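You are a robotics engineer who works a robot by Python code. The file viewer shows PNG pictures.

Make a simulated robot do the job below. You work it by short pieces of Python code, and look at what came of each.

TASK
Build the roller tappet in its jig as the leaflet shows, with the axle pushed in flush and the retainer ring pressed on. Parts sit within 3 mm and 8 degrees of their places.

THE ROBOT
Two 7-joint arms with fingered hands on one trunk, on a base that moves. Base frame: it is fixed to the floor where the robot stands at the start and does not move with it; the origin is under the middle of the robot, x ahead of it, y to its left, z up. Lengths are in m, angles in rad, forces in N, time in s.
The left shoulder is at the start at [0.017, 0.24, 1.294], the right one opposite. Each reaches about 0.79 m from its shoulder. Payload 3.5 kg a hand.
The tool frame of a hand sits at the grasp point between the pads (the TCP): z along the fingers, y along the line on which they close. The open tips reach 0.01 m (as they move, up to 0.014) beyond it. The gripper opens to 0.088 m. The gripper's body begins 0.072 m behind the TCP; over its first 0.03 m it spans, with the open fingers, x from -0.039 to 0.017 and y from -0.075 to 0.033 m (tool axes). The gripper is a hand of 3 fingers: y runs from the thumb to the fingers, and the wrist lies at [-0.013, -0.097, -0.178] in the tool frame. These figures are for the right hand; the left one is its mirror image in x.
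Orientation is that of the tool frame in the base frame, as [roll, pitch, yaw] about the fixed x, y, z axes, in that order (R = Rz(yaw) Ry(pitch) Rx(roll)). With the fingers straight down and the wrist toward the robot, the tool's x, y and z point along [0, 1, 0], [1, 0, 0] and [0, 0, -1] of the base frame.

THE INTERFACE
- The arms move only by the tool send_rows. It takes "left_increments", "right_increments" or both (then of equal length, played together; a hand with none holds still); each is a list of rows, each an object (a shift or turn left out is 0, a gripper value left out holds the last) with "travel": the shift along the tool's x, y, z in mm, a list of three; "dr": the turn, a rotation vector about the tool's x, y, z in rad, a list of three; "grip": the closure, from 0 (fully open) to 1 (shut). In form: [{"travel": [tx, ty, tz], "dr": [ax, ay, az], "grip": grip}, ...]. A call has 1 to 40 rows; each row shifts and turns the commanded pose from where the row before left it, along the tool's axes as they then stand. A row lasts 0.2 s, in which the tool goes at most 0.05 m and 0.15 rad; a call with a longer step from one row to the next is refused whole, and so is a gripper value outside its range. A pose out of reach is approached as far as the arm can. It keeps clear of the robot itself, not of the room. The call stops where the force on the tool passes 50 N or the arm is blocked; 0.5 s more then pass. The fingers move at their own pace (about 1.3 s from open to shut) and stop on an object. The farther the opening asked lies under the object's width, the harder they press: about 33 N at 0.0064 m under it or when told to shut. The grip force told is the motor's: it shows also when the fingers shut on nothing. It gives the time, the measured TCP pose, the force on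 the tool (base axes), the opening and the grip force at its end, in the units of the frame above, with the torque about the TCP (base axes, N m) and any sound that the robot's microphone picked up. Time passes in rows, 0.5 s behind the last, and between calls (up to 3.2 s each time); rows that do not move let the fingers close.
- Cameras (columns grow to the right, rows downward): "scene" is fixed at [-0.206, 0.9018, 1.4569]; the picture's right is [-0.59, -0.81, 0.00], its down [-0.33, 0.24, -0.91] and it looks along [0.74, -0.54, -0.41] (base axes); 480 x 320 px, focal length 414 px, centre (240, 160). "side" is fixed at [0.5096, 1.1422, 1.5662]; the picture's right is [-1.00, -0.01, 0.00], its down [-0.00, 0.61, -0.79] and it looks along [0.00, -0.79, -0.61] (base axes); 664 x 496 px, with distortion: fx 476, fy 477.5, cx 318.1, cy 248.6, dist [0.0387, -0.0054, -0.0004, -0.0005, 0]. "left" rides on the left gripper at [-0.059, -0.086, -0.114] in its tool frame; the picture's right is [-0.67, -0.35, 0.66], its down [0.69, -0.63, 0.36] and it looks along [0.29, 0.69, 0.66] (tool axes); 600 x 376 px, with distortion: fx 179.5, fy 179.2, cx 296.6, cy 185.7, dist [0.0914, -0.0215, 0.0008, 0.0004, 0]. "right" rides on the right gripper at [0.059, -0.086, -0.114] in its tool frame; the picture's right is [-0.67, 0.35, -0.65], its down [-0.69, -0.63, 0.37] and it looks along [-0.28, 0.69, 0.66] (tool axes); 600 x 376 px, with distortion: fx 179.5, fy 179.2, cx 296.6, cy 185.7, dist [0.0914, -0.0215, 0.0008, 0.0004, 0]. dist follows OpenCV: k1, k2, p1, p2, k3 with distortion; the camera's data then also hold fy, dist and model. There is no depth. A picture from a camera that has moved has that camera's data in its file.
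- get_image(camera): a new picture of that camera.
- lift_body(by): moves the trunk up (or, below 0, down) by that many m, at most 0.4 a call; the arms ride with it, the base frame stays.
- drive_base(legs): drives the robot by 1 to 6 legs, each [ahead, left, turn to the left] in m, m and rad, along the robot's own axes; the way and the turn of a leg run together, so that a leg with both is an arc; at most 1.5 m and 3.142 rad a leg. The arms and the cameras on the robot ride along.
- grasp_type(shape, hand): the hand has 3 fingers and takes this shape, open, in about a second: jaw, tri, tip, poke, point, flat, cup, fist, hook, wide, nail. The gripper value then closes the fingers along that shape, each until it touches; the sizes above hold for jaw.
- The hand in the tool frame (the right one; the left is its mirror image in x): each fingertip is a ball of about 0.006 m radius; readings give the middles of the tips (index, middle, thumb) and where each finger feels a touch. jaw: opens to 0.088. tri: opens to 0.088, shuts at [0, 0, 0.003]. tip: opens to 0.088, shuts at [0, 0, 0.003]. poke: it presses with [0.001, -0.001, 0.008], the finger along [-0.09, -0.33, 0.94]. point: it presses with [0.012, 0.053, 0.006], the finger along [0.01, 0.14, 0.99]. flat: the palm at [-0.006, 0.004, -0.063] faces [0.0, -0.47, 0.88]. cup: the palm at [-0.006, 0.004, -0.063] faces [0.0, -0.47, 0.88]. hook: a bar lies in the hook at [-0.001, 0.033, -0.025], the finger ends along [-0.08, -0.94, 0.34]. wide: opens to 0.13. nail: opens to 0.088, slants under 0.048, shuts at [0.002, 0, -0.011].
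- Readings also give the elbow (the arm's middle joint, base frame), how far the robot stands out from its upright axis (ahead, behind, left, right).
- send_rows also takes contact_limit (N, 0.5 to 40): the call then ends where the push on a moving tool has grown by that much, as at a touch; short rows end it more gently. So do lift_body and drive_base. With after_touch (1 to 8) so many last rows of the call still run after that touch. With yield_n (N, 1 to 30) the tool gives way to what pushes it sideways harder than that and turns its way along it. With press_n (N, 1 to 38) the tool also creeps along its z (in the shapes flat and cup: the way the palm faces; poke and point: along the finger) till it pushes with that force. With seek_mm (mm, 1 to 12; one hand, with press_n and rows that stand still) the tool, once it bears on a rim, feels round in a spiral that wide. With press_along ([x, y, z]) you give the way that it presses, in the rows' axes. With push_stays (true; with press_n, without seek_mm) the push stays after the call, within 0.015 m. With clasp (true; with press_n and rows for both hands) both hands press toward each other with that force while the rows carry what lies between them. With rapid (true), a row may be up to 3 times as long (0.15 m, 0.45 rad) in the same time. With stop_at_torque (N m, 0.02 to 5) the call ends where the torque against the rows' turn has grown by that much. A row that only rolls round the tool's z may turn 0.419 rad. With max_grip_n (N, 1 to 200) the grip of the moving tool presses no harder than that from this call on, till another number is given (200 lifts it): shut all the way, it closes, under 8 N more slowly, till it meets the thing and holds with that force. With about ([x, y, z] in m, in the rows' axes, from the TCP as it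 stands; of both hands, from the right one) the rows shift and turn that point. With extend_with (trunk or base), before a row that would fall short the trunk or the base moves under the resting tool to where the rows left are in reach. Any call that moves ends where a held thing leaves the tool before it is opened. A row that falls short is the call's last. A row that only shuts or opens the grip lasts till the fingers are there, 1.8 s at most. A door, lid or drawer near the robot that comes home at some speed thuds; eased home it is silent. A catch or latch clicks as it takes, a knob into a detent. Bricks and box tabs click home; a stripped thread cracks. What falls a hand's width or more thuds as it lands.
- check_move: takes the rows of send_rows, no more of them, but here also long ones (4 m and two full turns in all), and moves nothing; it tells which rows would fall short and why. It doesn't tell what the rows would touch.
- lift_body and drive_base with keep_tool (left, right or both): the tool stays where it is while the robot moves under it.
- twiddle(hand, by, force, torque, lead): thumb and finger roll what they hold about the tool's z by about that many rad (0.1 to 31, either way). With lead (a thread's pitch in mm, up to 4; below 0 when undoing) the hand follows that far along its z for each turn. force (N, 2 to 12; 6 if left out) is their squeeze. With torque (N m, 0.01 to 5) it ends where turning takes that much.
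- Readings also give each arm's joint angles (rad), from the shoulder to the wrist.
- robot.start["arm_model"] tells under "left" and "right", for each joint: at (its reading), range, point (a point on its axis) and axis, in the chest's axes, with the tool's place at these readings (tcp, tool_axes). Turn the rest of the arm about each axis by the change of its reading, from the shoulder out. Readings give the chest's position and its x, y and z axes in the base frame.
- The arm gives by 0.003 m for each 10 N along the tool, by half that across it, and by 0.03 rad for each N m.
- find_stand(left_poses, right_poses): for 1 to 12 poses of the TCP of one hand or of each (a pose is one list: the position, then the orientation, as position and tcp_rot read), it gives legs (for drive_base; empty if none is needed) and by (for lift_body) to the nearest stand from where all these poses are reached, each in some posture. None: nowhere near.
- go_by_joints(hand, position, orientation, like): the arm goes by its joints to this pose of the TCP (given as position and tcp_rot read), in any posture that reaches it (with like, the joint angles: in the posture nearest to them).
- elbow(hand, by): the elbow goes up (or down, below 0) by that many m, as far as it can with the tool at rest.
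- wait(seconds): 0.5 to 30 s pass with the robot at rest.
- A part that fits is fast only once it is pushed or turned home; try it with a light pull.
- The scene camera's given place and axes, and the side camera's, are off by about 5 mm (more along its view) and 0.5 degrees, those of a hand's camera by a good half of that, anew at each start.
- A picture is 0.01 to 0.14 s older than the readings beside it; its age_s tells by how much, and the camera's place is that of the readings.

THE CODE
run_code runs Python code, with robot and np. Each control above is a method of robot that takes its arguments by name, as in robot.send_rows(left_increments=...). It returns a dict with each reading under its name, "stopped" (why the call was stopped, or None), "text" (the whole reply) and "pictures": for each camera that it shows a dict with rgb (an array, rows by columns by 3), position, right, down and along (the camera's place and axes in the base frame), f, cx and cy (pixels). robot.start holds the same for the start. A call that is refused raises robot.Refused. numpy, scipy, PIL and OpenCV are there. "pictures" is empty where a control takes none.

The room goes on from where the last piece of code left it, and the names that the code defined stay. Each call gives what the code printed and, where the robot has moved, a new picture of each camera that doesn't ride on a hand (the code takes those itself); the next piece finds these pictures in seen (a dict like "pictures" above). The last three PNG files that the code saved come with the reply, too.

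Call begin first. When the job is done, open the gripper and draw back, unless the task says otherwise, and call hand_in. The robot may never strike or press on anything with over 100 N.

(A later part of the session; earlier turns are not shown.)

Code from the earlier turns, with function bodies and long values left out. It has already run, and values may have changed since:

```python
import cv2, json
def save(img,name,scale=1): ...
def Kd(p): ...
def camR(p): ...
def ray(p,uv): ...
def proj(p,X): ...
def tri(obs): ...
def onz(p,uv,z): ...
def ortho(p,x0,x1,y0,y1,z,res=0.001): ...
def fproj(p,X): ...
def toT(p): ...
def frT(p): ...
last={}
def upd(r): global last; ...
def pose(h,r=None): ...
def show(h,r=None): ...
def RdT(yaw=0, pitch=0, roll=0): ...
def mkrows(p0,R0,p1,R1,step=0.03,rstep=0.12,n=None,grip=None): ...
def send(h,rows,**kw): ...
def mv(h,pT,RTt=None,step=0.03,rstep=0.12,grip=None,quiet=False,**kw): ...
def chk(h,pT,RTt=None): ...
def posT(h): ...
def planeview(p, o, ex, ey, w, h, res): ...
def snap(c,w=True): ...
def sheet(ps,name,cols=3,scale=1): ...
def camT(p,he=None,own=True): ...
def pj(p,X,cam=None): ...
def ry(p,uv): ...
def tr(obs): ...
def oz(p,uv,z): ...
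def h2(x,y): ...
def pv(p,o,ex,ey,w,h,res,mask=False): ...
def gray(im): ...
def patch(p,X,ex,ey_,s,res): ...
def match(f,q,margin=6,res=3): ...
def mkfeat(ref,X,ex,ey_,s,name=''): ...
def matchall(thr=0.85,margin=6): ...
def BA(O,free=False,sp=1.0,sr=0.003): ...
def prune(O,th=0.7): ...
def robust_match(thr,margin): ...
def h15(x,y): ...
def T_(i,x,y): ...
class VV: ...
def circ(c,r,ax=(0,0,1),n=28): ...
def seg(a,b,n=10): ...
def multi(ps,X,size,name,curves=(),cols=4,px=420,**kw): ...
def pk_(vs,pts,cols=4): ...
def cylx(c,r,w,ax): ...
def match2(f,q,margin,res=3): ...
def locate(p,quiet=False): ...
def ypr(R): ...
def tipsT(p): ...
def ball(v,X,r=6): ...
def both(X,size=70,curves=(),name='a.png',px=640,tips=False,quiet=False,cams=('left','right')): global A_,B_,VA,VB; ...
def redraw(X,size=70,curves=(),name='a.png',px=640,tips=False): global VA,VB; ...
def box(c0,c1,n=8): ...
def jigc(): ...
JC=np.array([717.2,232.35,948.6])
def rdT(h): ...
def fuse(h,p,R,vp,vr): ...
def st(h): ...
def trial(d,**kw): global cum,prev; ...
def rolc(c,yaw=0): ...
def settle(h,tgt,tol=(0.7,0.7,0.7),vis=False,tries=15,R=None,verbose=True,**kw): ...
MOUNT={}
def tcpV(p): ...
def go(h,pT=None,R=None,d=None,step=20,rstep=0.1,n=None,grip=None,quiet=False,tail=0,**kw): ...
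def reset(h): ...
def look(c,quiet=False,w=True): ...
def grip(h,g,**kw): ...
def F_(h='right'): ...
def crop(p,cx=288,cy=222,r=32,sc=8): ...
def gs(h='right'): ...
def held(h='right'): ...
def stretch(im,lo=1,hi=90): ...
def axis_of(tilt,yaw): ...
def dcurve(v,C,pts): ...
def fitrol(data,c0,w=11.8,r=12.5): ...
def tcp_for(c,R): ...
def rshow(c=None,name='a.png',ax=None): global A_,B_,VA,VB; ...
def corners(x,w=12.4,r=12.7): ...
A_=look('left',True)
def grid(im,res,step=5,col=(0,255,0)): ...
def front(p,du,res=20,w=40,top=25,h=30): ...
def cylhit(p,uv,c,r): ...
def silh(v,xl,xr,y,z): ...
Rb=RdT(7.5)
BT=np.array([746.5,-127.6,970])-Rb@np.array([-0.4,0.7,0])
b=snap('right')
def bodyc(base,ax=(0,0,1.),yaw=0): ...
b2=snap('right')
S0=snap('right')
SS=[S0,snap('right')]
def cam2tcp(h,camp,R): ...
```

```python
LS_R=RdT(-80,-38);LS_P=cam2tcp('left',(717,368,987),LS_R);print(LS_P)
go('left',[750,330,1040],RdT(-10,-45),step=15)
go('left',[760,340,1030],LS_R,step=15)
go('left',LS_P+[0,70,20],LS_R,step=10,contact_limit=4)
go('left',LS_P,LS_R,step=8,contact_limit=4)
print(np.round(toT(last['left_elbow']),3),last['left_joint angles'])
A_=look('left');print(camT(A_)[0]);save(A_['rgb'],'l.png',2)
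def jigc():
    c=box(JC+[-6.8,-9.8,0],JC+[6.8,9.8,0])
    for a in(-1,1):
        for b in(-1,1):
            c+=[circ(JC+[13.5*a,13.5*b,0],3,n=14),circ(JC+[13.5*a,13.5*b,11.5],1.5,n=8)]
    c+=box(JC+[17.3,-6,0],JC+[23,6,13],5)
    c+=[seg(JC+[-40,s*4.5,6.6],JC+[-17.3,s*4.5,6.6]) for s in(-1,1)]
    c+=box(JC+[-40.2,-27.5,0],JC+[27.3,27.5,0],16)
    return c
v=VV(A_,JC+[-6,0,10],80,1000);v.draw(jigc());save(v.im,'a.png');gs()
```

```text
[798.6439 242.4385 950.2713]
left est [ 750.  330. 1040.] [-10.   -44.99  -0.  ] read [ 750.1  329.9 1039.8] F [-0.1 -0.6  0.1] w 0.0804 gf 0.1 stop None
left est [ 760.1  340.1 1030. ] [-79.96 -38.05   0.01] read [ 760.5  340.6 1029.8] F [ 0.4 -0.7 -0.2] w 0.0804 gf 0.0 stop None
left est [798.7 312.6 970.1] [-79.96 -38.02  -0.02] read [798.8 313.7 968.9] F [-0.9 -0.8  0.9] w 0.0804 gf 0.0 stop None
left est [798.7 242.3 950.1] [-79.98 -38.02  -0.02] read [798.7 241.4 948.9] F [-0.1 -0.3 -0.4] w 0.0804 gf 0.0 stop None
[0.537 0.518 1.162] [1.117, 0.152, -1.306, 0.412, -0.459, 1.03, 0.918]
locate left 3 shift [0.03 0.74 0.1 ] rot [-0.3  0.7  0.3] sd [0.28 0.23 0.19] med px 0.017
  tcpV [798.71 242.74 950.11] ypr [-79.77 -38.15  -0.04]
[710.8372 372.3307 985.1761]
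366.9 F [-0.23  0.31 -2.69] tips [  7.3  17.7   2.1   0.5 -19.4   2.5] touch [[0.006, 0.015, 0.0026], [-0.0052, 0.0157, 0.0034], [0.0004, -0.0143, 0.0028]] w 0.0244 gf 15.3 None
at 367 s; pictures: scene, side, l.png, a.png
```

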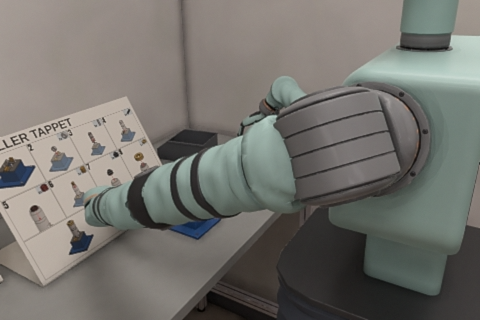

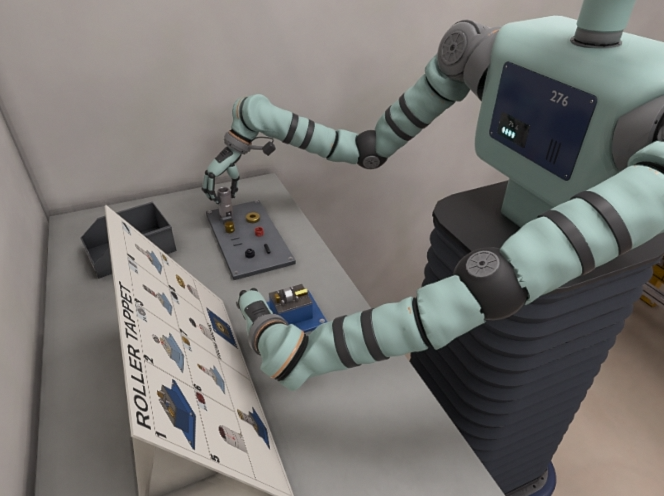

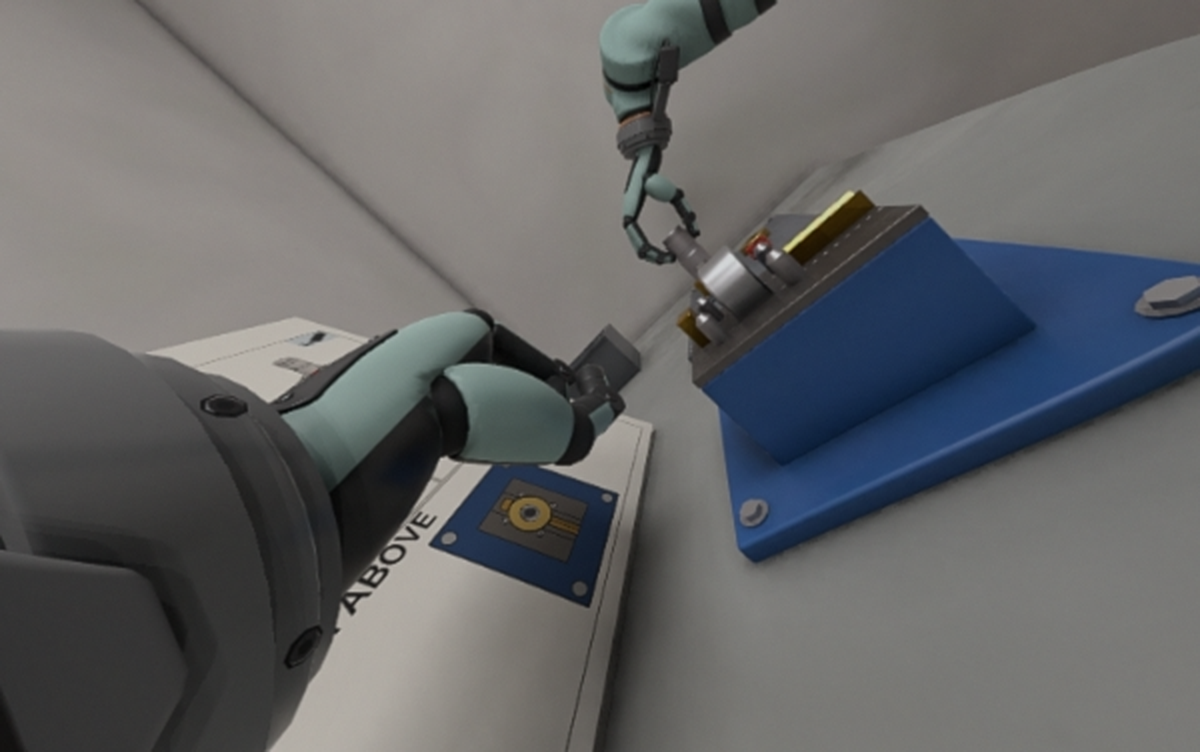

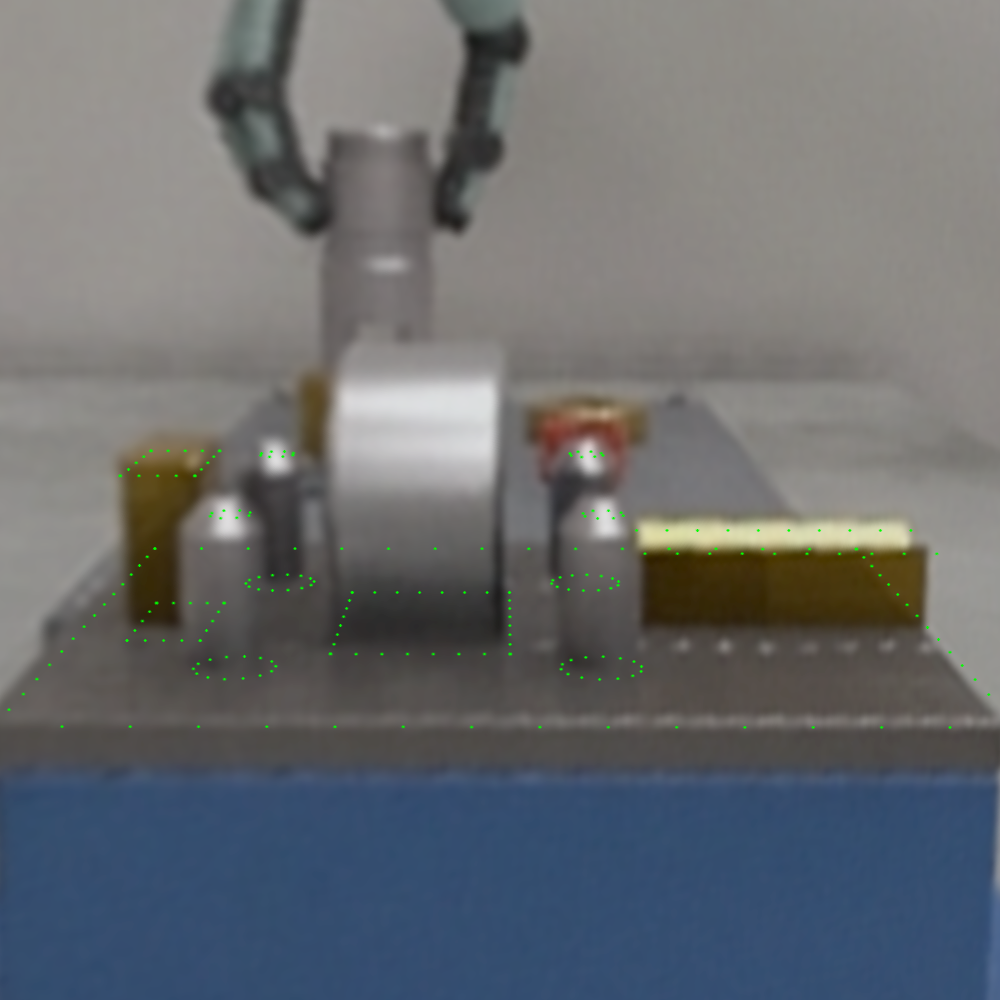

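```python
LSfix=(camT(A_)[0]+[-0.3,0,-0.7],camT(A_)[1]);A_['fix']=LSfix;LSref=A_
def lookL():
    # left camera at rest: keep its pose, follow small shifts by the jig's block
    p=snap('left',False);p['fix']=LSfix
    f=lambda q:gray(pv(q,JC+[34,27.5,3],(-1,0,0),(0,0,-1),82,22,6))
    (dx,dy),rsp=cv2.phaseCorrelate(f(LSref),f(p),cv2.createHanningWindow((492,132),cv2.CV_32F))
    w=np.eye(2,3,dtype=np.float32)
    try: _,w=cv2.findTransformECC(f(LSref),f(p),w,cv2.MOTION_TRANSLATION,(3,50,1e-5),None,5)
    except Exception as e: print('ecc fail')
    sh=np.array([-w[0,2]/6,0,-w[1,2]/6]);p['fix']=(LSfix[0]-sh,LSfix[1]);print('left shift',sh.round(2));return p
go('right',[746,-127,1005],RdT(7.5),step=6,quiet=True);gs()
if held(): go('right',[722,150,1010],RdT(0),step=10,quiet=True);gs()
if held(): go('right',[717,170,1040],RdT(0),step=8,quiet=True);gs()
if held(): go('right',[716.5,232.7,1039],RdT(0),step=8,quiet=True,contact_limit=4);gs()
B_=look('right');A_=lookL()
o,R=tcpV(B_);base_t=np.array([-0.4,0.7,59]);base=o+R@base_t;print(base-JC)
VA=VV(A_,JC+[0,0,45],80,900).draw(bodyc(base));VB=VV(B_,JC+[0,0,55],100,900).draw(bodyc(base));sheet([VA.im,VB.im],'a.png',2)
```

```text
368.2 F [ 0.87 -0.26 -2.3 ] tips [  8.4  19.4   2.9   0.5 -19.4   2.5] touch [[0.0069, 0.015, 0.0028], [-0.0056, 0.0158, 0.0029], [0.001, -0.0157, 0.0019]] w 0.0246 gf 15.3 None
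374.8 F [-0.12  0.49 -2.7 ] tips [  7.   19.1   2.8   0.5 -19.4   2.5] touch [[0.0058, 0.0139, 0.0033], [-0.0049, 0.0161, 0.0033], [0.0005, -0.0142, 0.0024]] w 0.0249 gf 15.5 None
376.2 F [ 0.15 -0.17 -2.6 ] tips [  7.   19.1   2.8   0.5 -19.4   2.5] touch [[0.006, 0.0151, 0.0029], [-0.0055, 0.0148, 0.0027], [0.0002, -0.0145, 0.002]] w 0.0249 gf 14.9 None
379.1 F [ 0.26  0.11 -2.6 ] tips [  7.   19.1   2.8   0.5 -19.4   2.5] touch [[0.0049, 0.0152, 0.003], [-0.0046, 0.0149, 0.0032], [0.0, -0.0148, 0.0027]] w 0.0249 gf 15.4 None
locate right 40 shift [ 1.55 -0.21 -0.21] rot [1.2 1.2 0.5] sd [0.07 0.12 0.15] med px 0.046
  tcpV [ 716.69  232.96 1039.55] ypr [ 0.12  0.09 -0.12]
left shift [-0.53  0.   -0.36]
[ 0.0957  0.0892 31.9501]
at 380 s; pictures: scene, side, a.png
```

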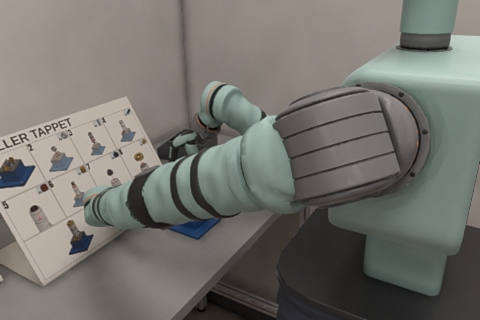

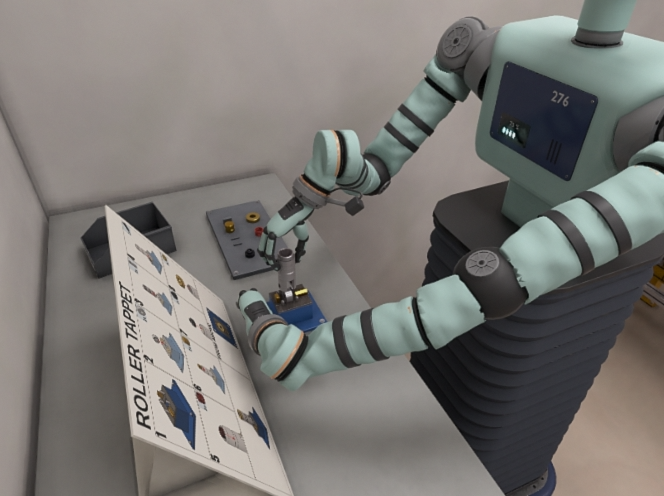

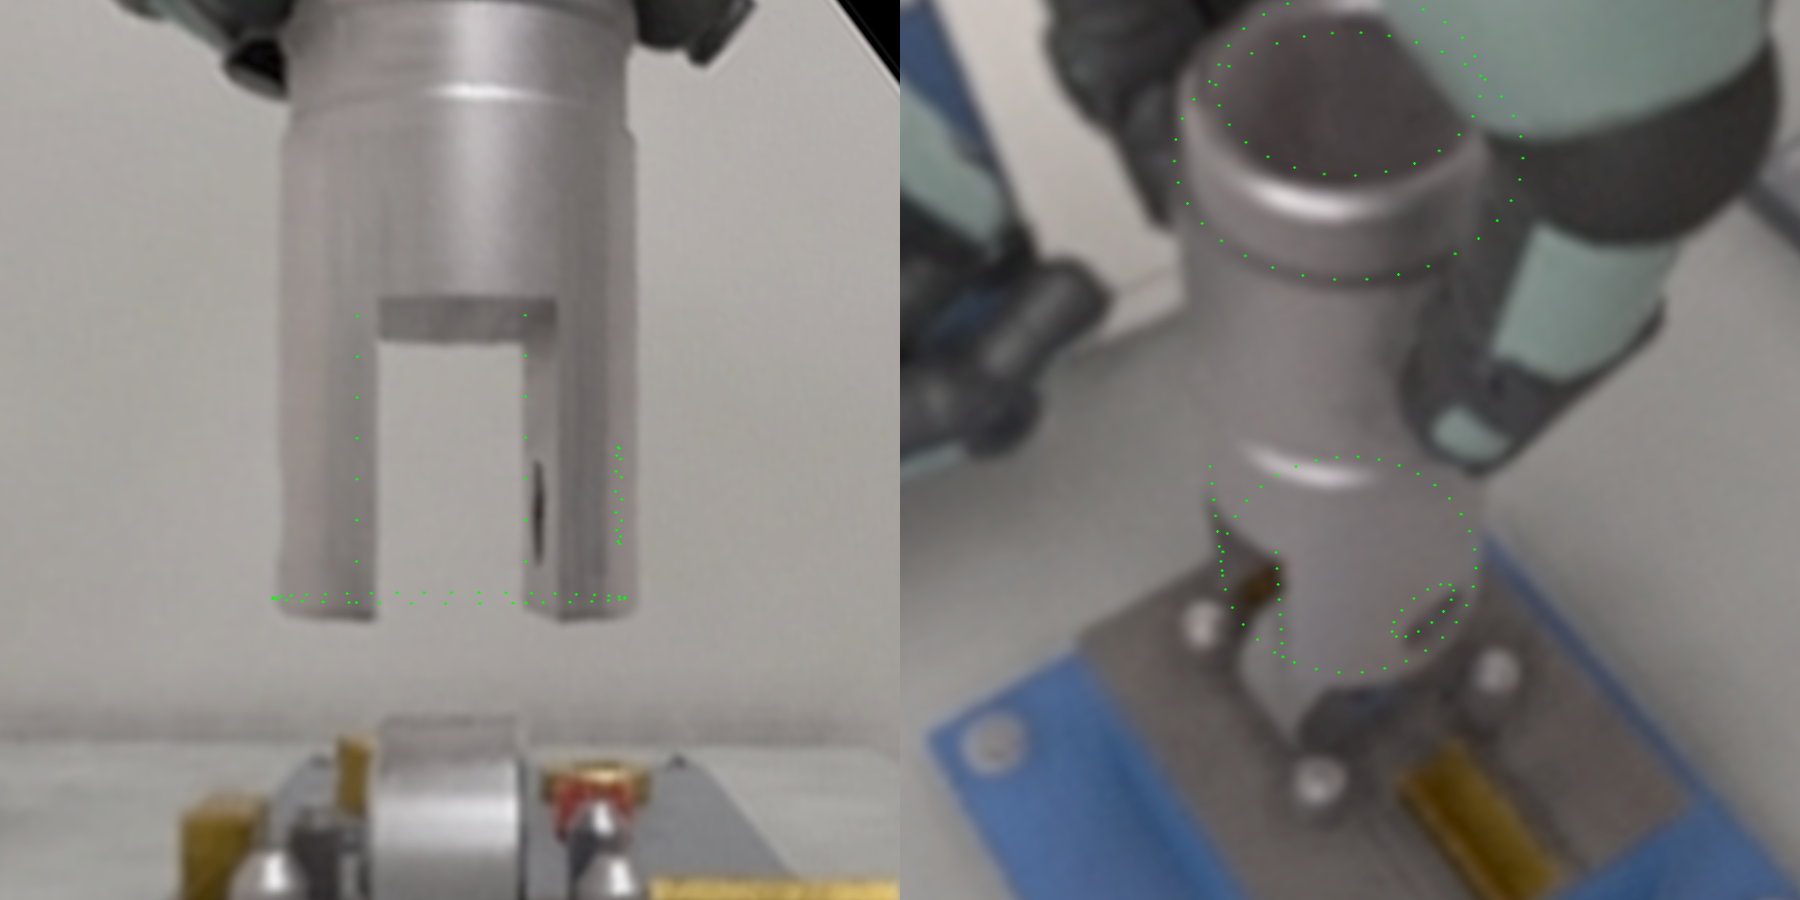

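```python
def bodyc(base,ax=(0,0,1.),yaw=0,top=True):
    ax=np.array(ax,float);ax/=np.linalg.norm(ax);base=np.array(base,float)
    e=np.array([np.cos(np.radians(yaw)),np.sin(np.radians(yaw)),0]);e=e-ax*(e@ax);e/=np.linalg.norm(e);f=np.cross(ax,e)
    cs=[circ(base,16,ax,36),circ(base+9.2*ax-15.6*e,4.5,e,14)]
    if top: cs+=[circ(base+70*ax,16,ax,36),circ(base+77*ax,12.5,ax,28)]
    for s in(-1,1):
        for t in(-1,1): cs.append(seg(base+s*7.15*e+t*14.3*f,base+s*7.15*e+t*14.3*f+25.5*ax,8))
    return cs
base=JC+[-0.65,0.5,30.2];base_t=R.T@(base-o);print(base_t)
Rb2=RdT(-5.2)
def tcpB(b,R): return np.array(b)-R@base_t
go('right',tcpB(JC+[0,0,26],Rb2),Rb2,step=1.5,rstep=0.02,contact_limit=3);gs()
def bshow(zc=30,size=64,name='a.png'):
    global A_,B_,VA,VB,base
    B_=look('right');A_=lookL()
    o,R=tcpV(B_);base=o+R@base_t;print('base',(base-JC).round(2),F_())
    VA=VV(A_,JC+[0,0,zc],size,900).draw(bodyc(base));VB=VV(B_,base+[0,0,38],84,900);VB.im=stretch(VB.im,1,99);VB.draw(bodyc(base));sheet([VA.im,VB.im],name,2)
bshow()
```

```text
[ 0.0161 -0.042  60.7505]
right est [ 717.2  232.3 1035.4] [-5.2  0.   0. ] read [ 716.8  231.6 1036.3] F [-0.8 -0.3 -3. ] w 0.0249 gf 15.2 stop None
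381.1 F [-0.79 -0.32 -3.  ] tips [  7.   19.1   2.8   0.5 -19.4   2.5] touch [[0.0066, 0.0148, 0.0028], [-0.005, 0.0146, 0.0029], [0.0004, -0.0149, 0.0024]] w 0.0249 gf 15.2 None
locate right 42 shift [-0.48 -0.67 -0.72] rot [-1.   0.8 -1.3] sd [0.07 0.12 0.14] med px 0.042
  tcpV [ 717.34  231.77 1034.96] ypr [-5.29  0.07  0.09]
left shift [-0.57  0.   -0.09]
base [ 0.03 -0.45 25.61] [ 0.46 -0.07 -2.78]
at 382 s; pictures: scene, side, a.png
```

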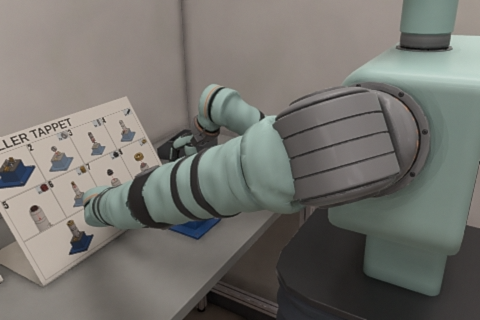

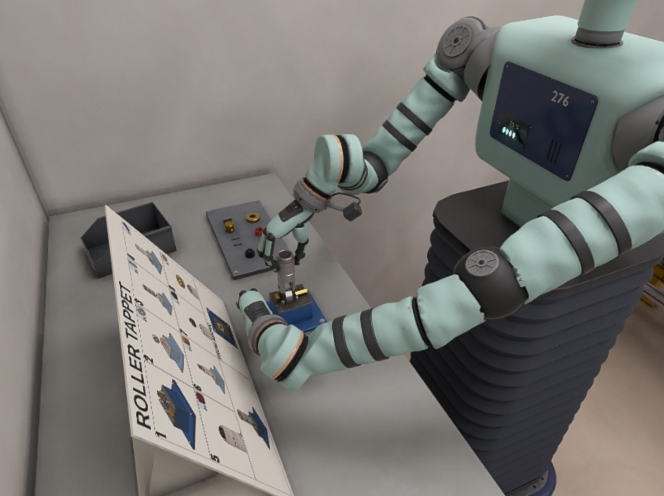

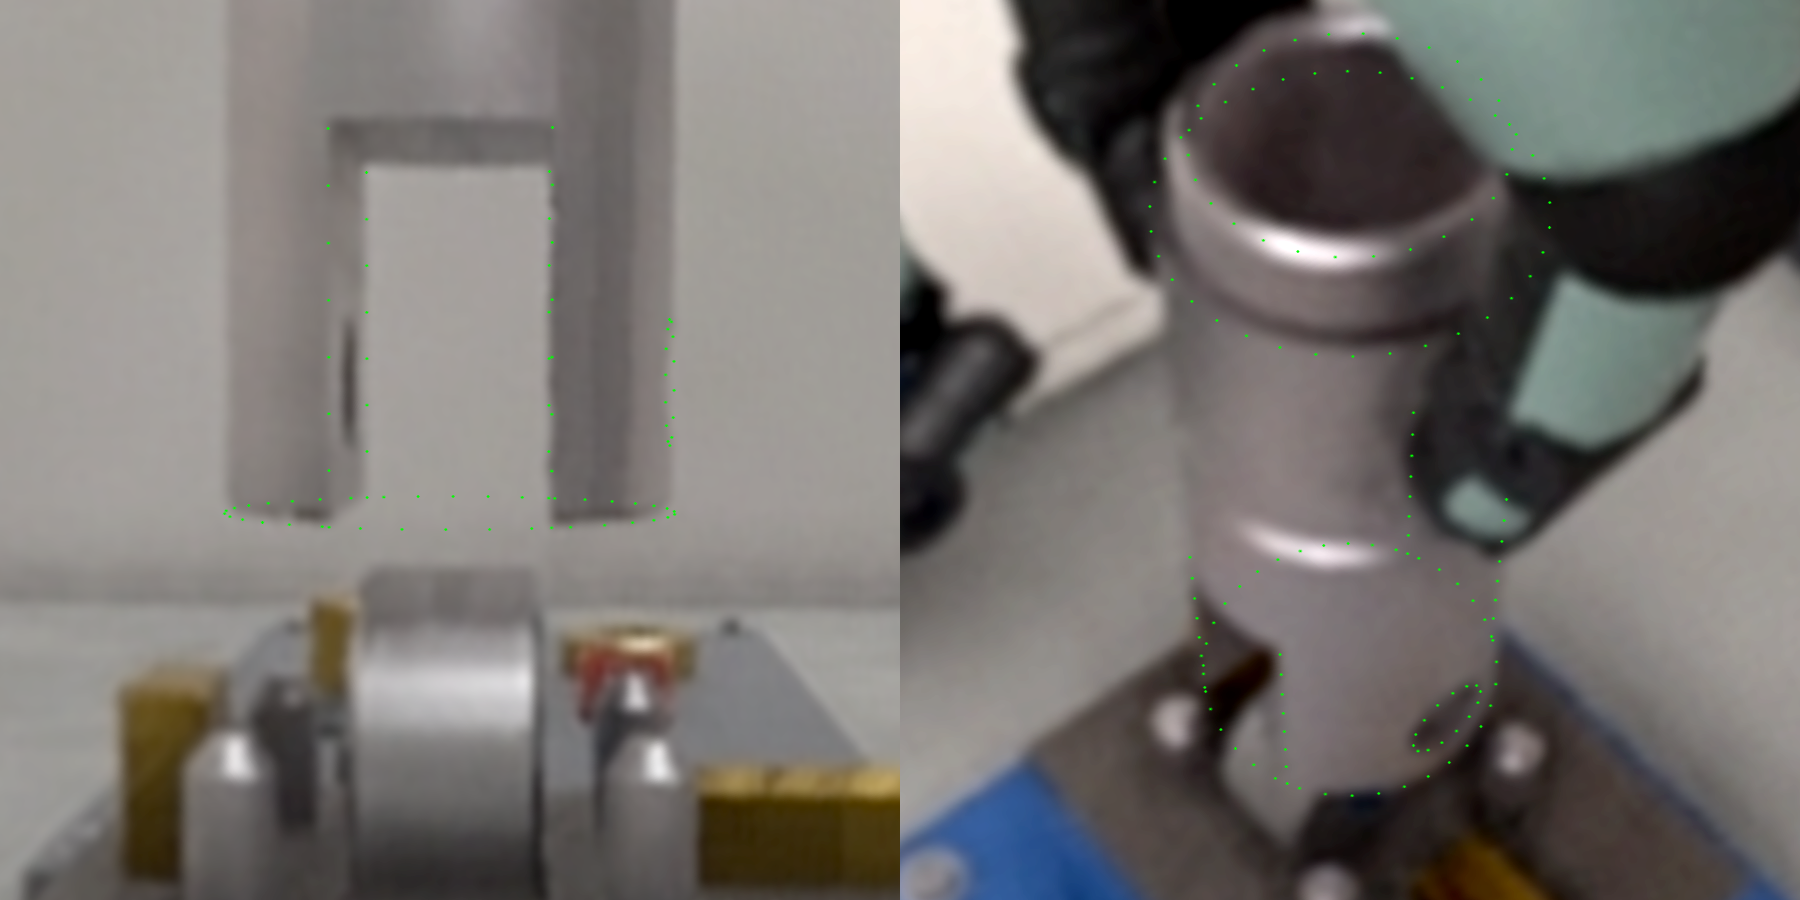

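```python
r=go('right',tcpB(JC+[0,0,13.5],Rb2),Rb2,step=1.2,contact_limit=3,tail=3);gs()
if not r['stopped']: settle('right',tcpB(JC+[0,0,13],Rb2),tol=(0.4,0.4,1),vis=True,R=Rb2,contact_limit=3)
bshow(22)
```

```text
right est [ 717.4  232.3 1022.9] [-5.2  0.   0. ] read [ 718.8  231.9 1022.9] F [-0.7  0.2 -1.5] w 0.0255 gf 14.7 stop None
384.5 F [-0.06  0.16 -2.56] tips [  6.7  17.6   3.1  -0.1 -18.8   1.3] touch [[0.0057, 0.0147, 0.0024], [-0.0061, 0.0157, 0.0021], [-0.001, -0.0148, 0.0017]] w 0.0255 gf 14.7 None
settle 5 err [-0.23 -0.28  0.04] F [ 0.1 -0.4 -2.1]
locate right 36 shift [-0.26 -0.74  0.3 ] rot [-1.7 -0.4 -0.8] sd [0.07 0.12 0.14] med px 0.031
  tcpV [ 716.97  232.03 1022.31] ypr [-5.3  -0.17 -0.29]
left shift [-0.59  0.   -0.14]
base [-0.12 -0.63 12.96] [-0.24 -0.2  -2.52]
at 387 s; pictures: scene, side, a.png
```

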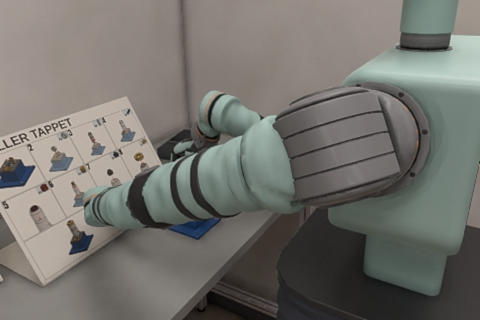

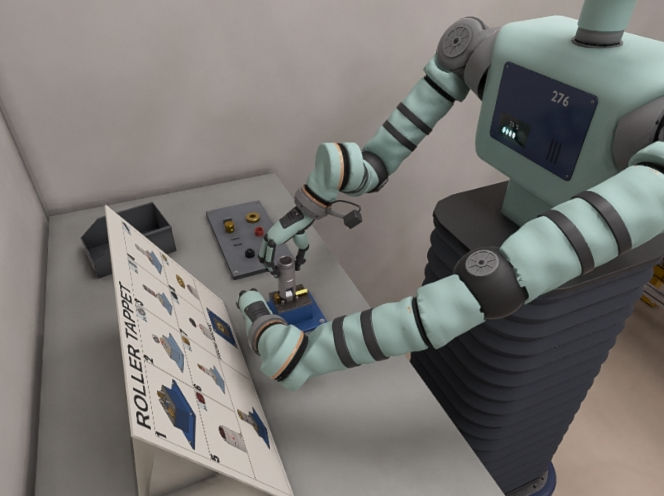

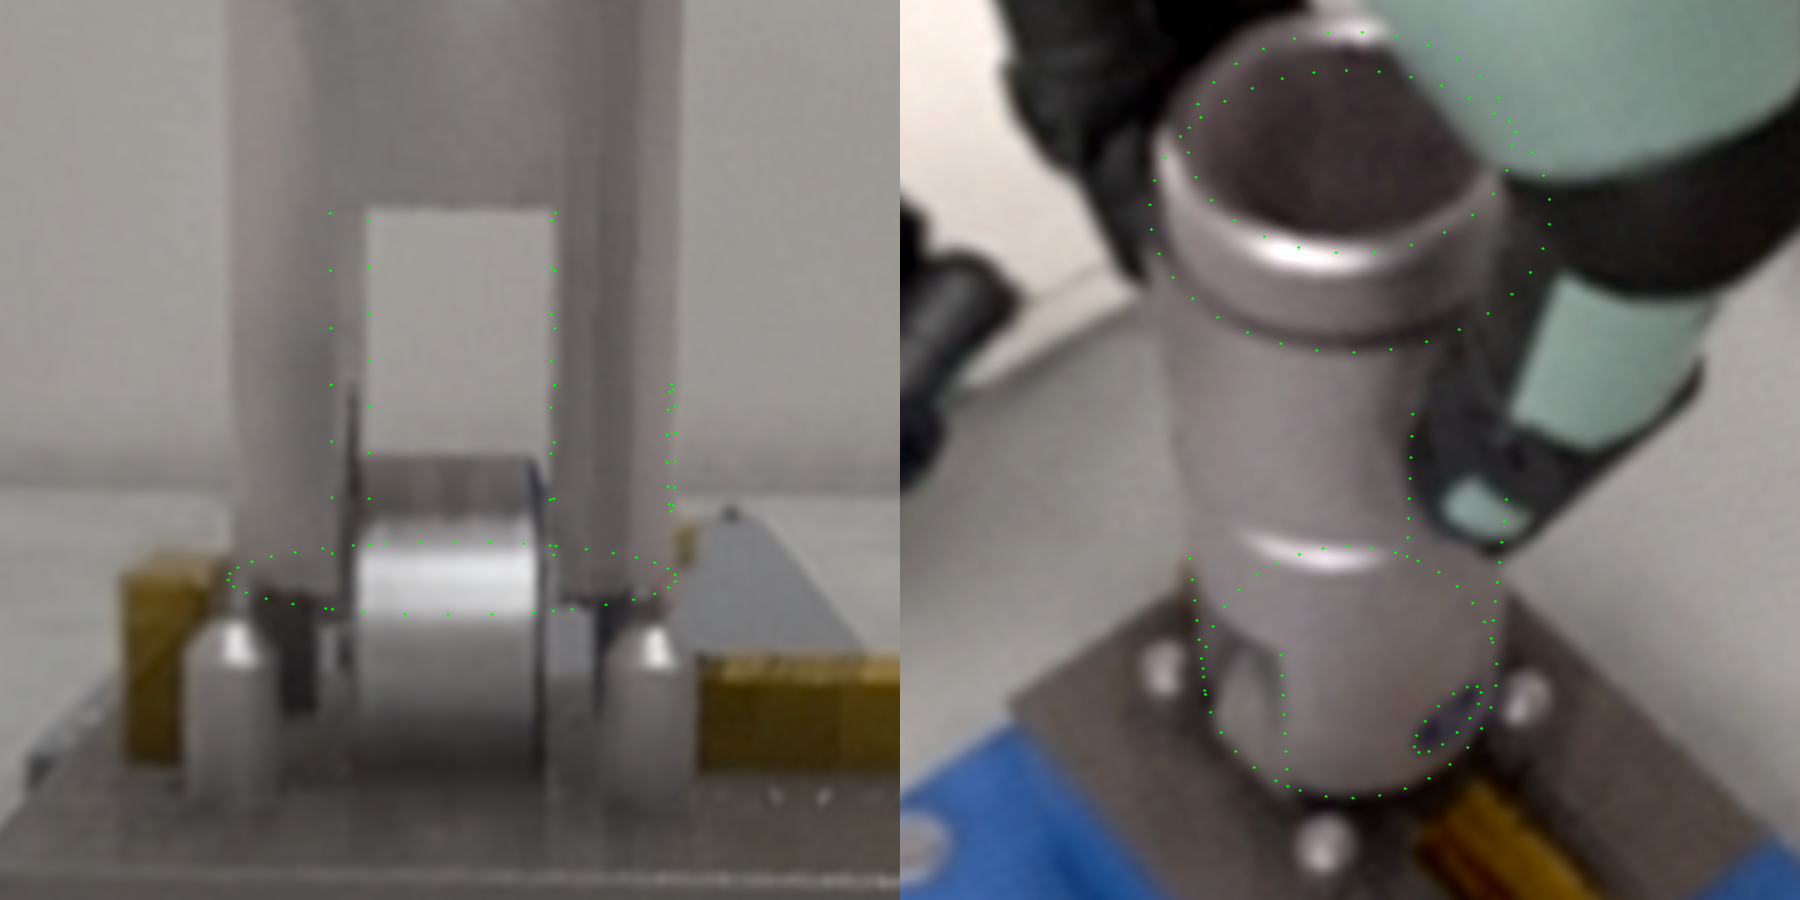

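```python
r=go('right',tcpB(JC+[0.1,0.3,-0.8],Rb2),Rb2,step=1.0,contact_limit=5,tail=3);gs()
bshow(18)
```

```text
right est [ 717.3  232.6 1008.6] [-5.2 -0.  -0. ] read [ 716.1  231.7 1009.3] F [ 0.5 -0.5 -0.9] w 0.0258 gf 14.5 stop None
391.2 F [ 0.51 -0.34 -0.49] tips [  7.2  18.7   3.2   0.8 -19.8   2.1] touch [[0.0056, 0.0164, 0.0035], [-0.005, 0.0147, 0.0028], [0.0006, -0.015, 0.0025]] w 0.0258 gf 14.5 None
locate right 32 shift [ 0.02 -0.51  0.95] rot [ 0.2  0.1 -0.6] sd [0.07 0.12 0.14] med px 0.043
  tcpV [ 717.7   232.18 1008.69] ypr [-5.33 -0.13 -0.31]
left shift [-0.42  0.   -0.24]
base [ 0.57 -0.49 -0.66] [ 0.17 -0.44 -0.57]
at 392 s; pictures: scene, side, a.png
```

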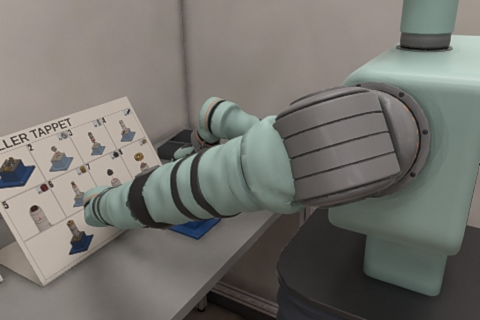

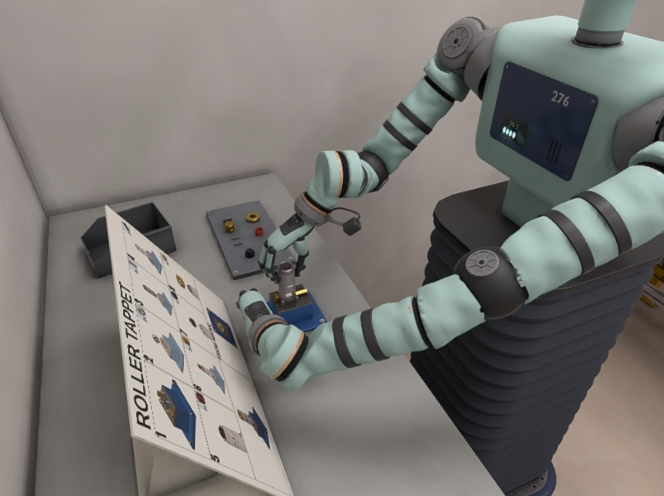

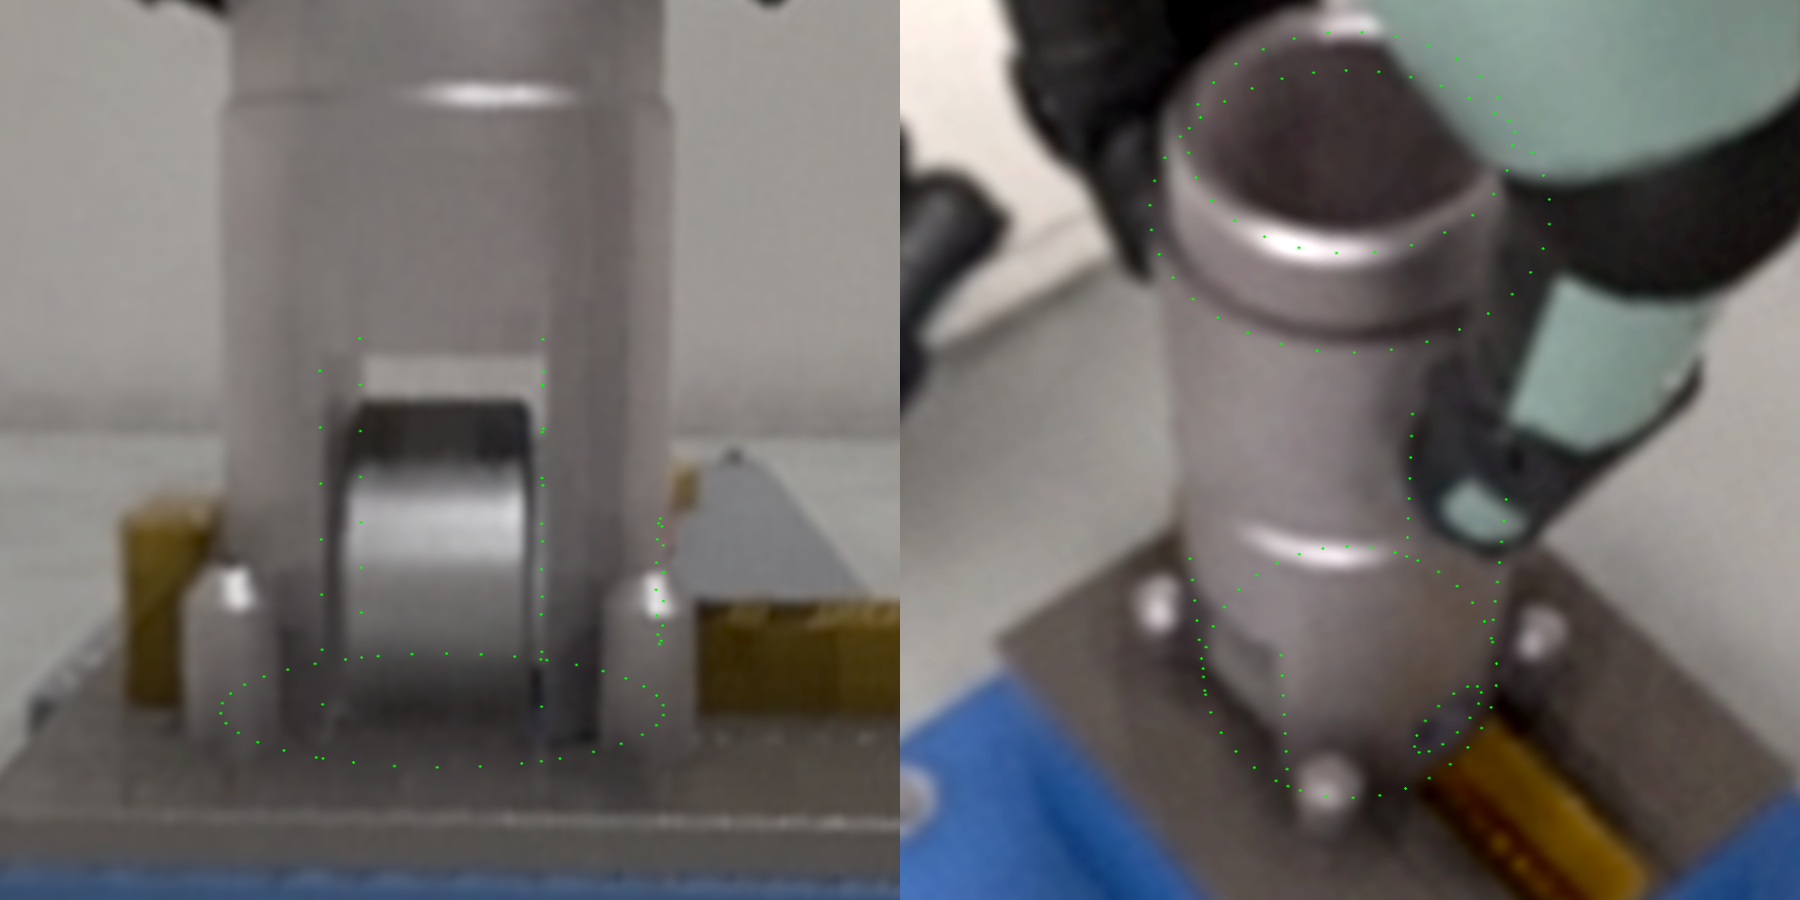

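```python
r=go('right',d=(-0.2,0.2,-0.7),step=0.7,contact_limit=4,tail=4);gs()
r=grip('right',0.5);send('right',[{}]*2);gs()
go('right',d=(0,0,45),step=6,contact_limit=3);gs()
B_=look('right');A_=lookL();base=JC.copy()
VA=VV(A_,JC+[0,0,40],100,900).draw(bodyc(base));VB=VV(B_,base+[0,0,38],90,900);VB.im=stretch(VB.im,1,99);VB.draw(bodyc(base));sheet([VA.im,VB.im],'a.png',2)
```

```text
right est [ 717.1  232.7 1007.9] [-5.23 -0.03 -0.06] read [ 715.8  232.3 1009.1] F [ 0.2 -0.2  1.4] w 0.0257 gf 14.7 stop None
393.1 F [0.4  0.35 1.28] tips [  7.2  17.6   2.6   0.1 -19.6   1.1] touch [[0.0059, 0.0143, 0.0034], [-0.0048, 0.0153, 0.0029], [0.0004, -0.0148, 0.0018]] w 0.0257 gf 14.7 None
right est [ 717.1  232.7 1007.9] [-5.23 -0.03 -0.06] read [ 716.6  232.  1008. ] F [-0.4  0.3 -0.2] w 0.0439 gf 0.0 stop None
[('right_fingertips', [[0.0084, 0.0268, 0.0032], [-0.0071, 0.0277, 0.0036], [-0.0001, -0.0284, 0.0026]])] []
395.0 F [ 0.55 -0.22 -0.1 ] tips [  8.4  26.8   3.2  -0.1 -28.4   2.6] touch None w 0.0436 gf 0.0 None
right est [ 717.   232.7 1052.9] [-5.23 -0.03 -0.06] read [ 715.8  232.2 1053.1] F [ 0.4 -0.5 -1.2] w 0.0436 gf 0.0 stop None
397.3 F [ 0.44 -0.51 -1.2 ] tips [  8.4  26.8   3.2  -0.1 -28.4   2.6] touch None w 0.0436 gf 0.0 None
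locate right 45 shift [-0.14 -1.02  0.18] rot [0.8 1.5 1.1] sd [0.07 0.12 0.15] med px 0.046
  tcpV [ 716.63  231.38 1051.8 ] ypr [-5.28 -0.17 -0.28]
left shift [-0.34  0.   -0.3 ]
at 398 s; pictures: scene, side, a.png
```

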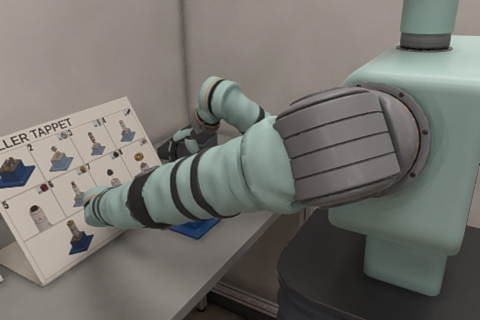

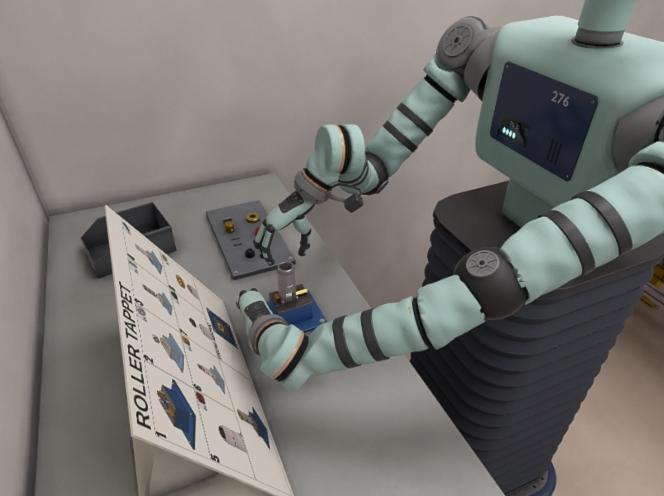

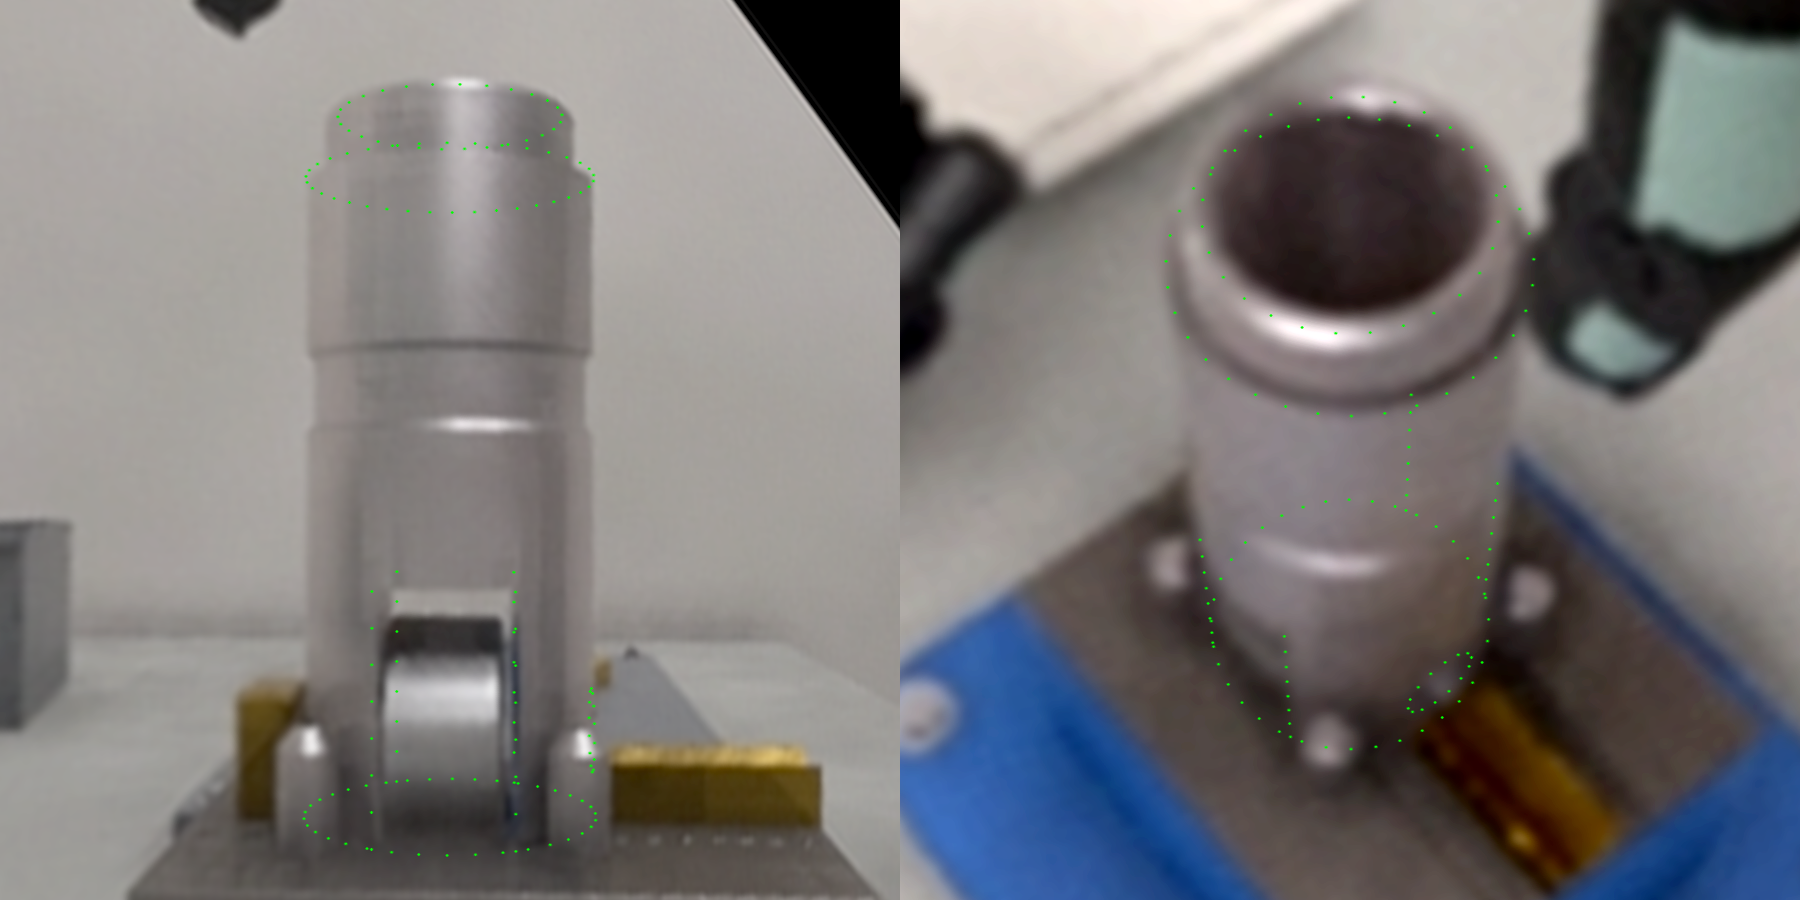

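```python
go('right',[660,200,1060],RdT(30),quiet=True)
upd(robot.grasp_type(shape='nail',hand='right'))
go('right',[655,225,1020],RdT(90),grip=0.8,quiet=True);send('right',[{}]*2)
go('right',[660,232,975],RdT(90),step=8,contact_limit=3);gs()
print(np.round(toT(last['right_elbow']),3),last['right_joint angles'],last['right_fingertips'])
B_=look('right');A_=lookL()
save(A_['rgb'],'l.png',2)
o,R=tcpV(B_)
VA=VV(A_,o+[15,0,30],120,900);VA.draw([ball(VA,t) for t in tipsT(B_)],(255,255,0));VA.draw([seg(o+[d,0,0],o+[d,0,80],17) for d in(0,10,20)])
VB=VV(B_,o+[0,0,10],60,900);VB.draw([ball(VB,t) for t in tipsT(B_)],(255,255,0));sheet([VA.im,VB.im],'a.png',2)
```

```text
right est [660. 232. 975.] [90.01 -0.04  0.01] read [659.6 232.5 975.1] F [-0.1  0.3  0.1] w 0.0171 gf 0.0 stop None
406.2 F [-0.11  0.26  0.1 ] tips [  1.3  14.5 -10.    2.2 -14.3 -11.9] touch None w 0.0171 gf 0.0 None
[ 0.44  -0.011  1.066] [0.543, 0.391, -0.401, 1.693, 1.719, -1.883, -0.241] [[0.0013, 0.0145, -0.01], [-0.007, -0.0039, -0.0402], [0.0022, -0.0143, -0.0119]]
locate right 5 shift [-0.62  0.54 -0.28] rot [ 0.  -0.3 -0.3] sd [0.23 0.18 0.3 ] med px 0.073
  tcpV [658.5  233.89 974.76] ypr [90.12 -0.32 -0.08]
left shift [-0.22  0.   -0.4 ]
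at 407 s; pictures: scene, side, l.png, a.png
```

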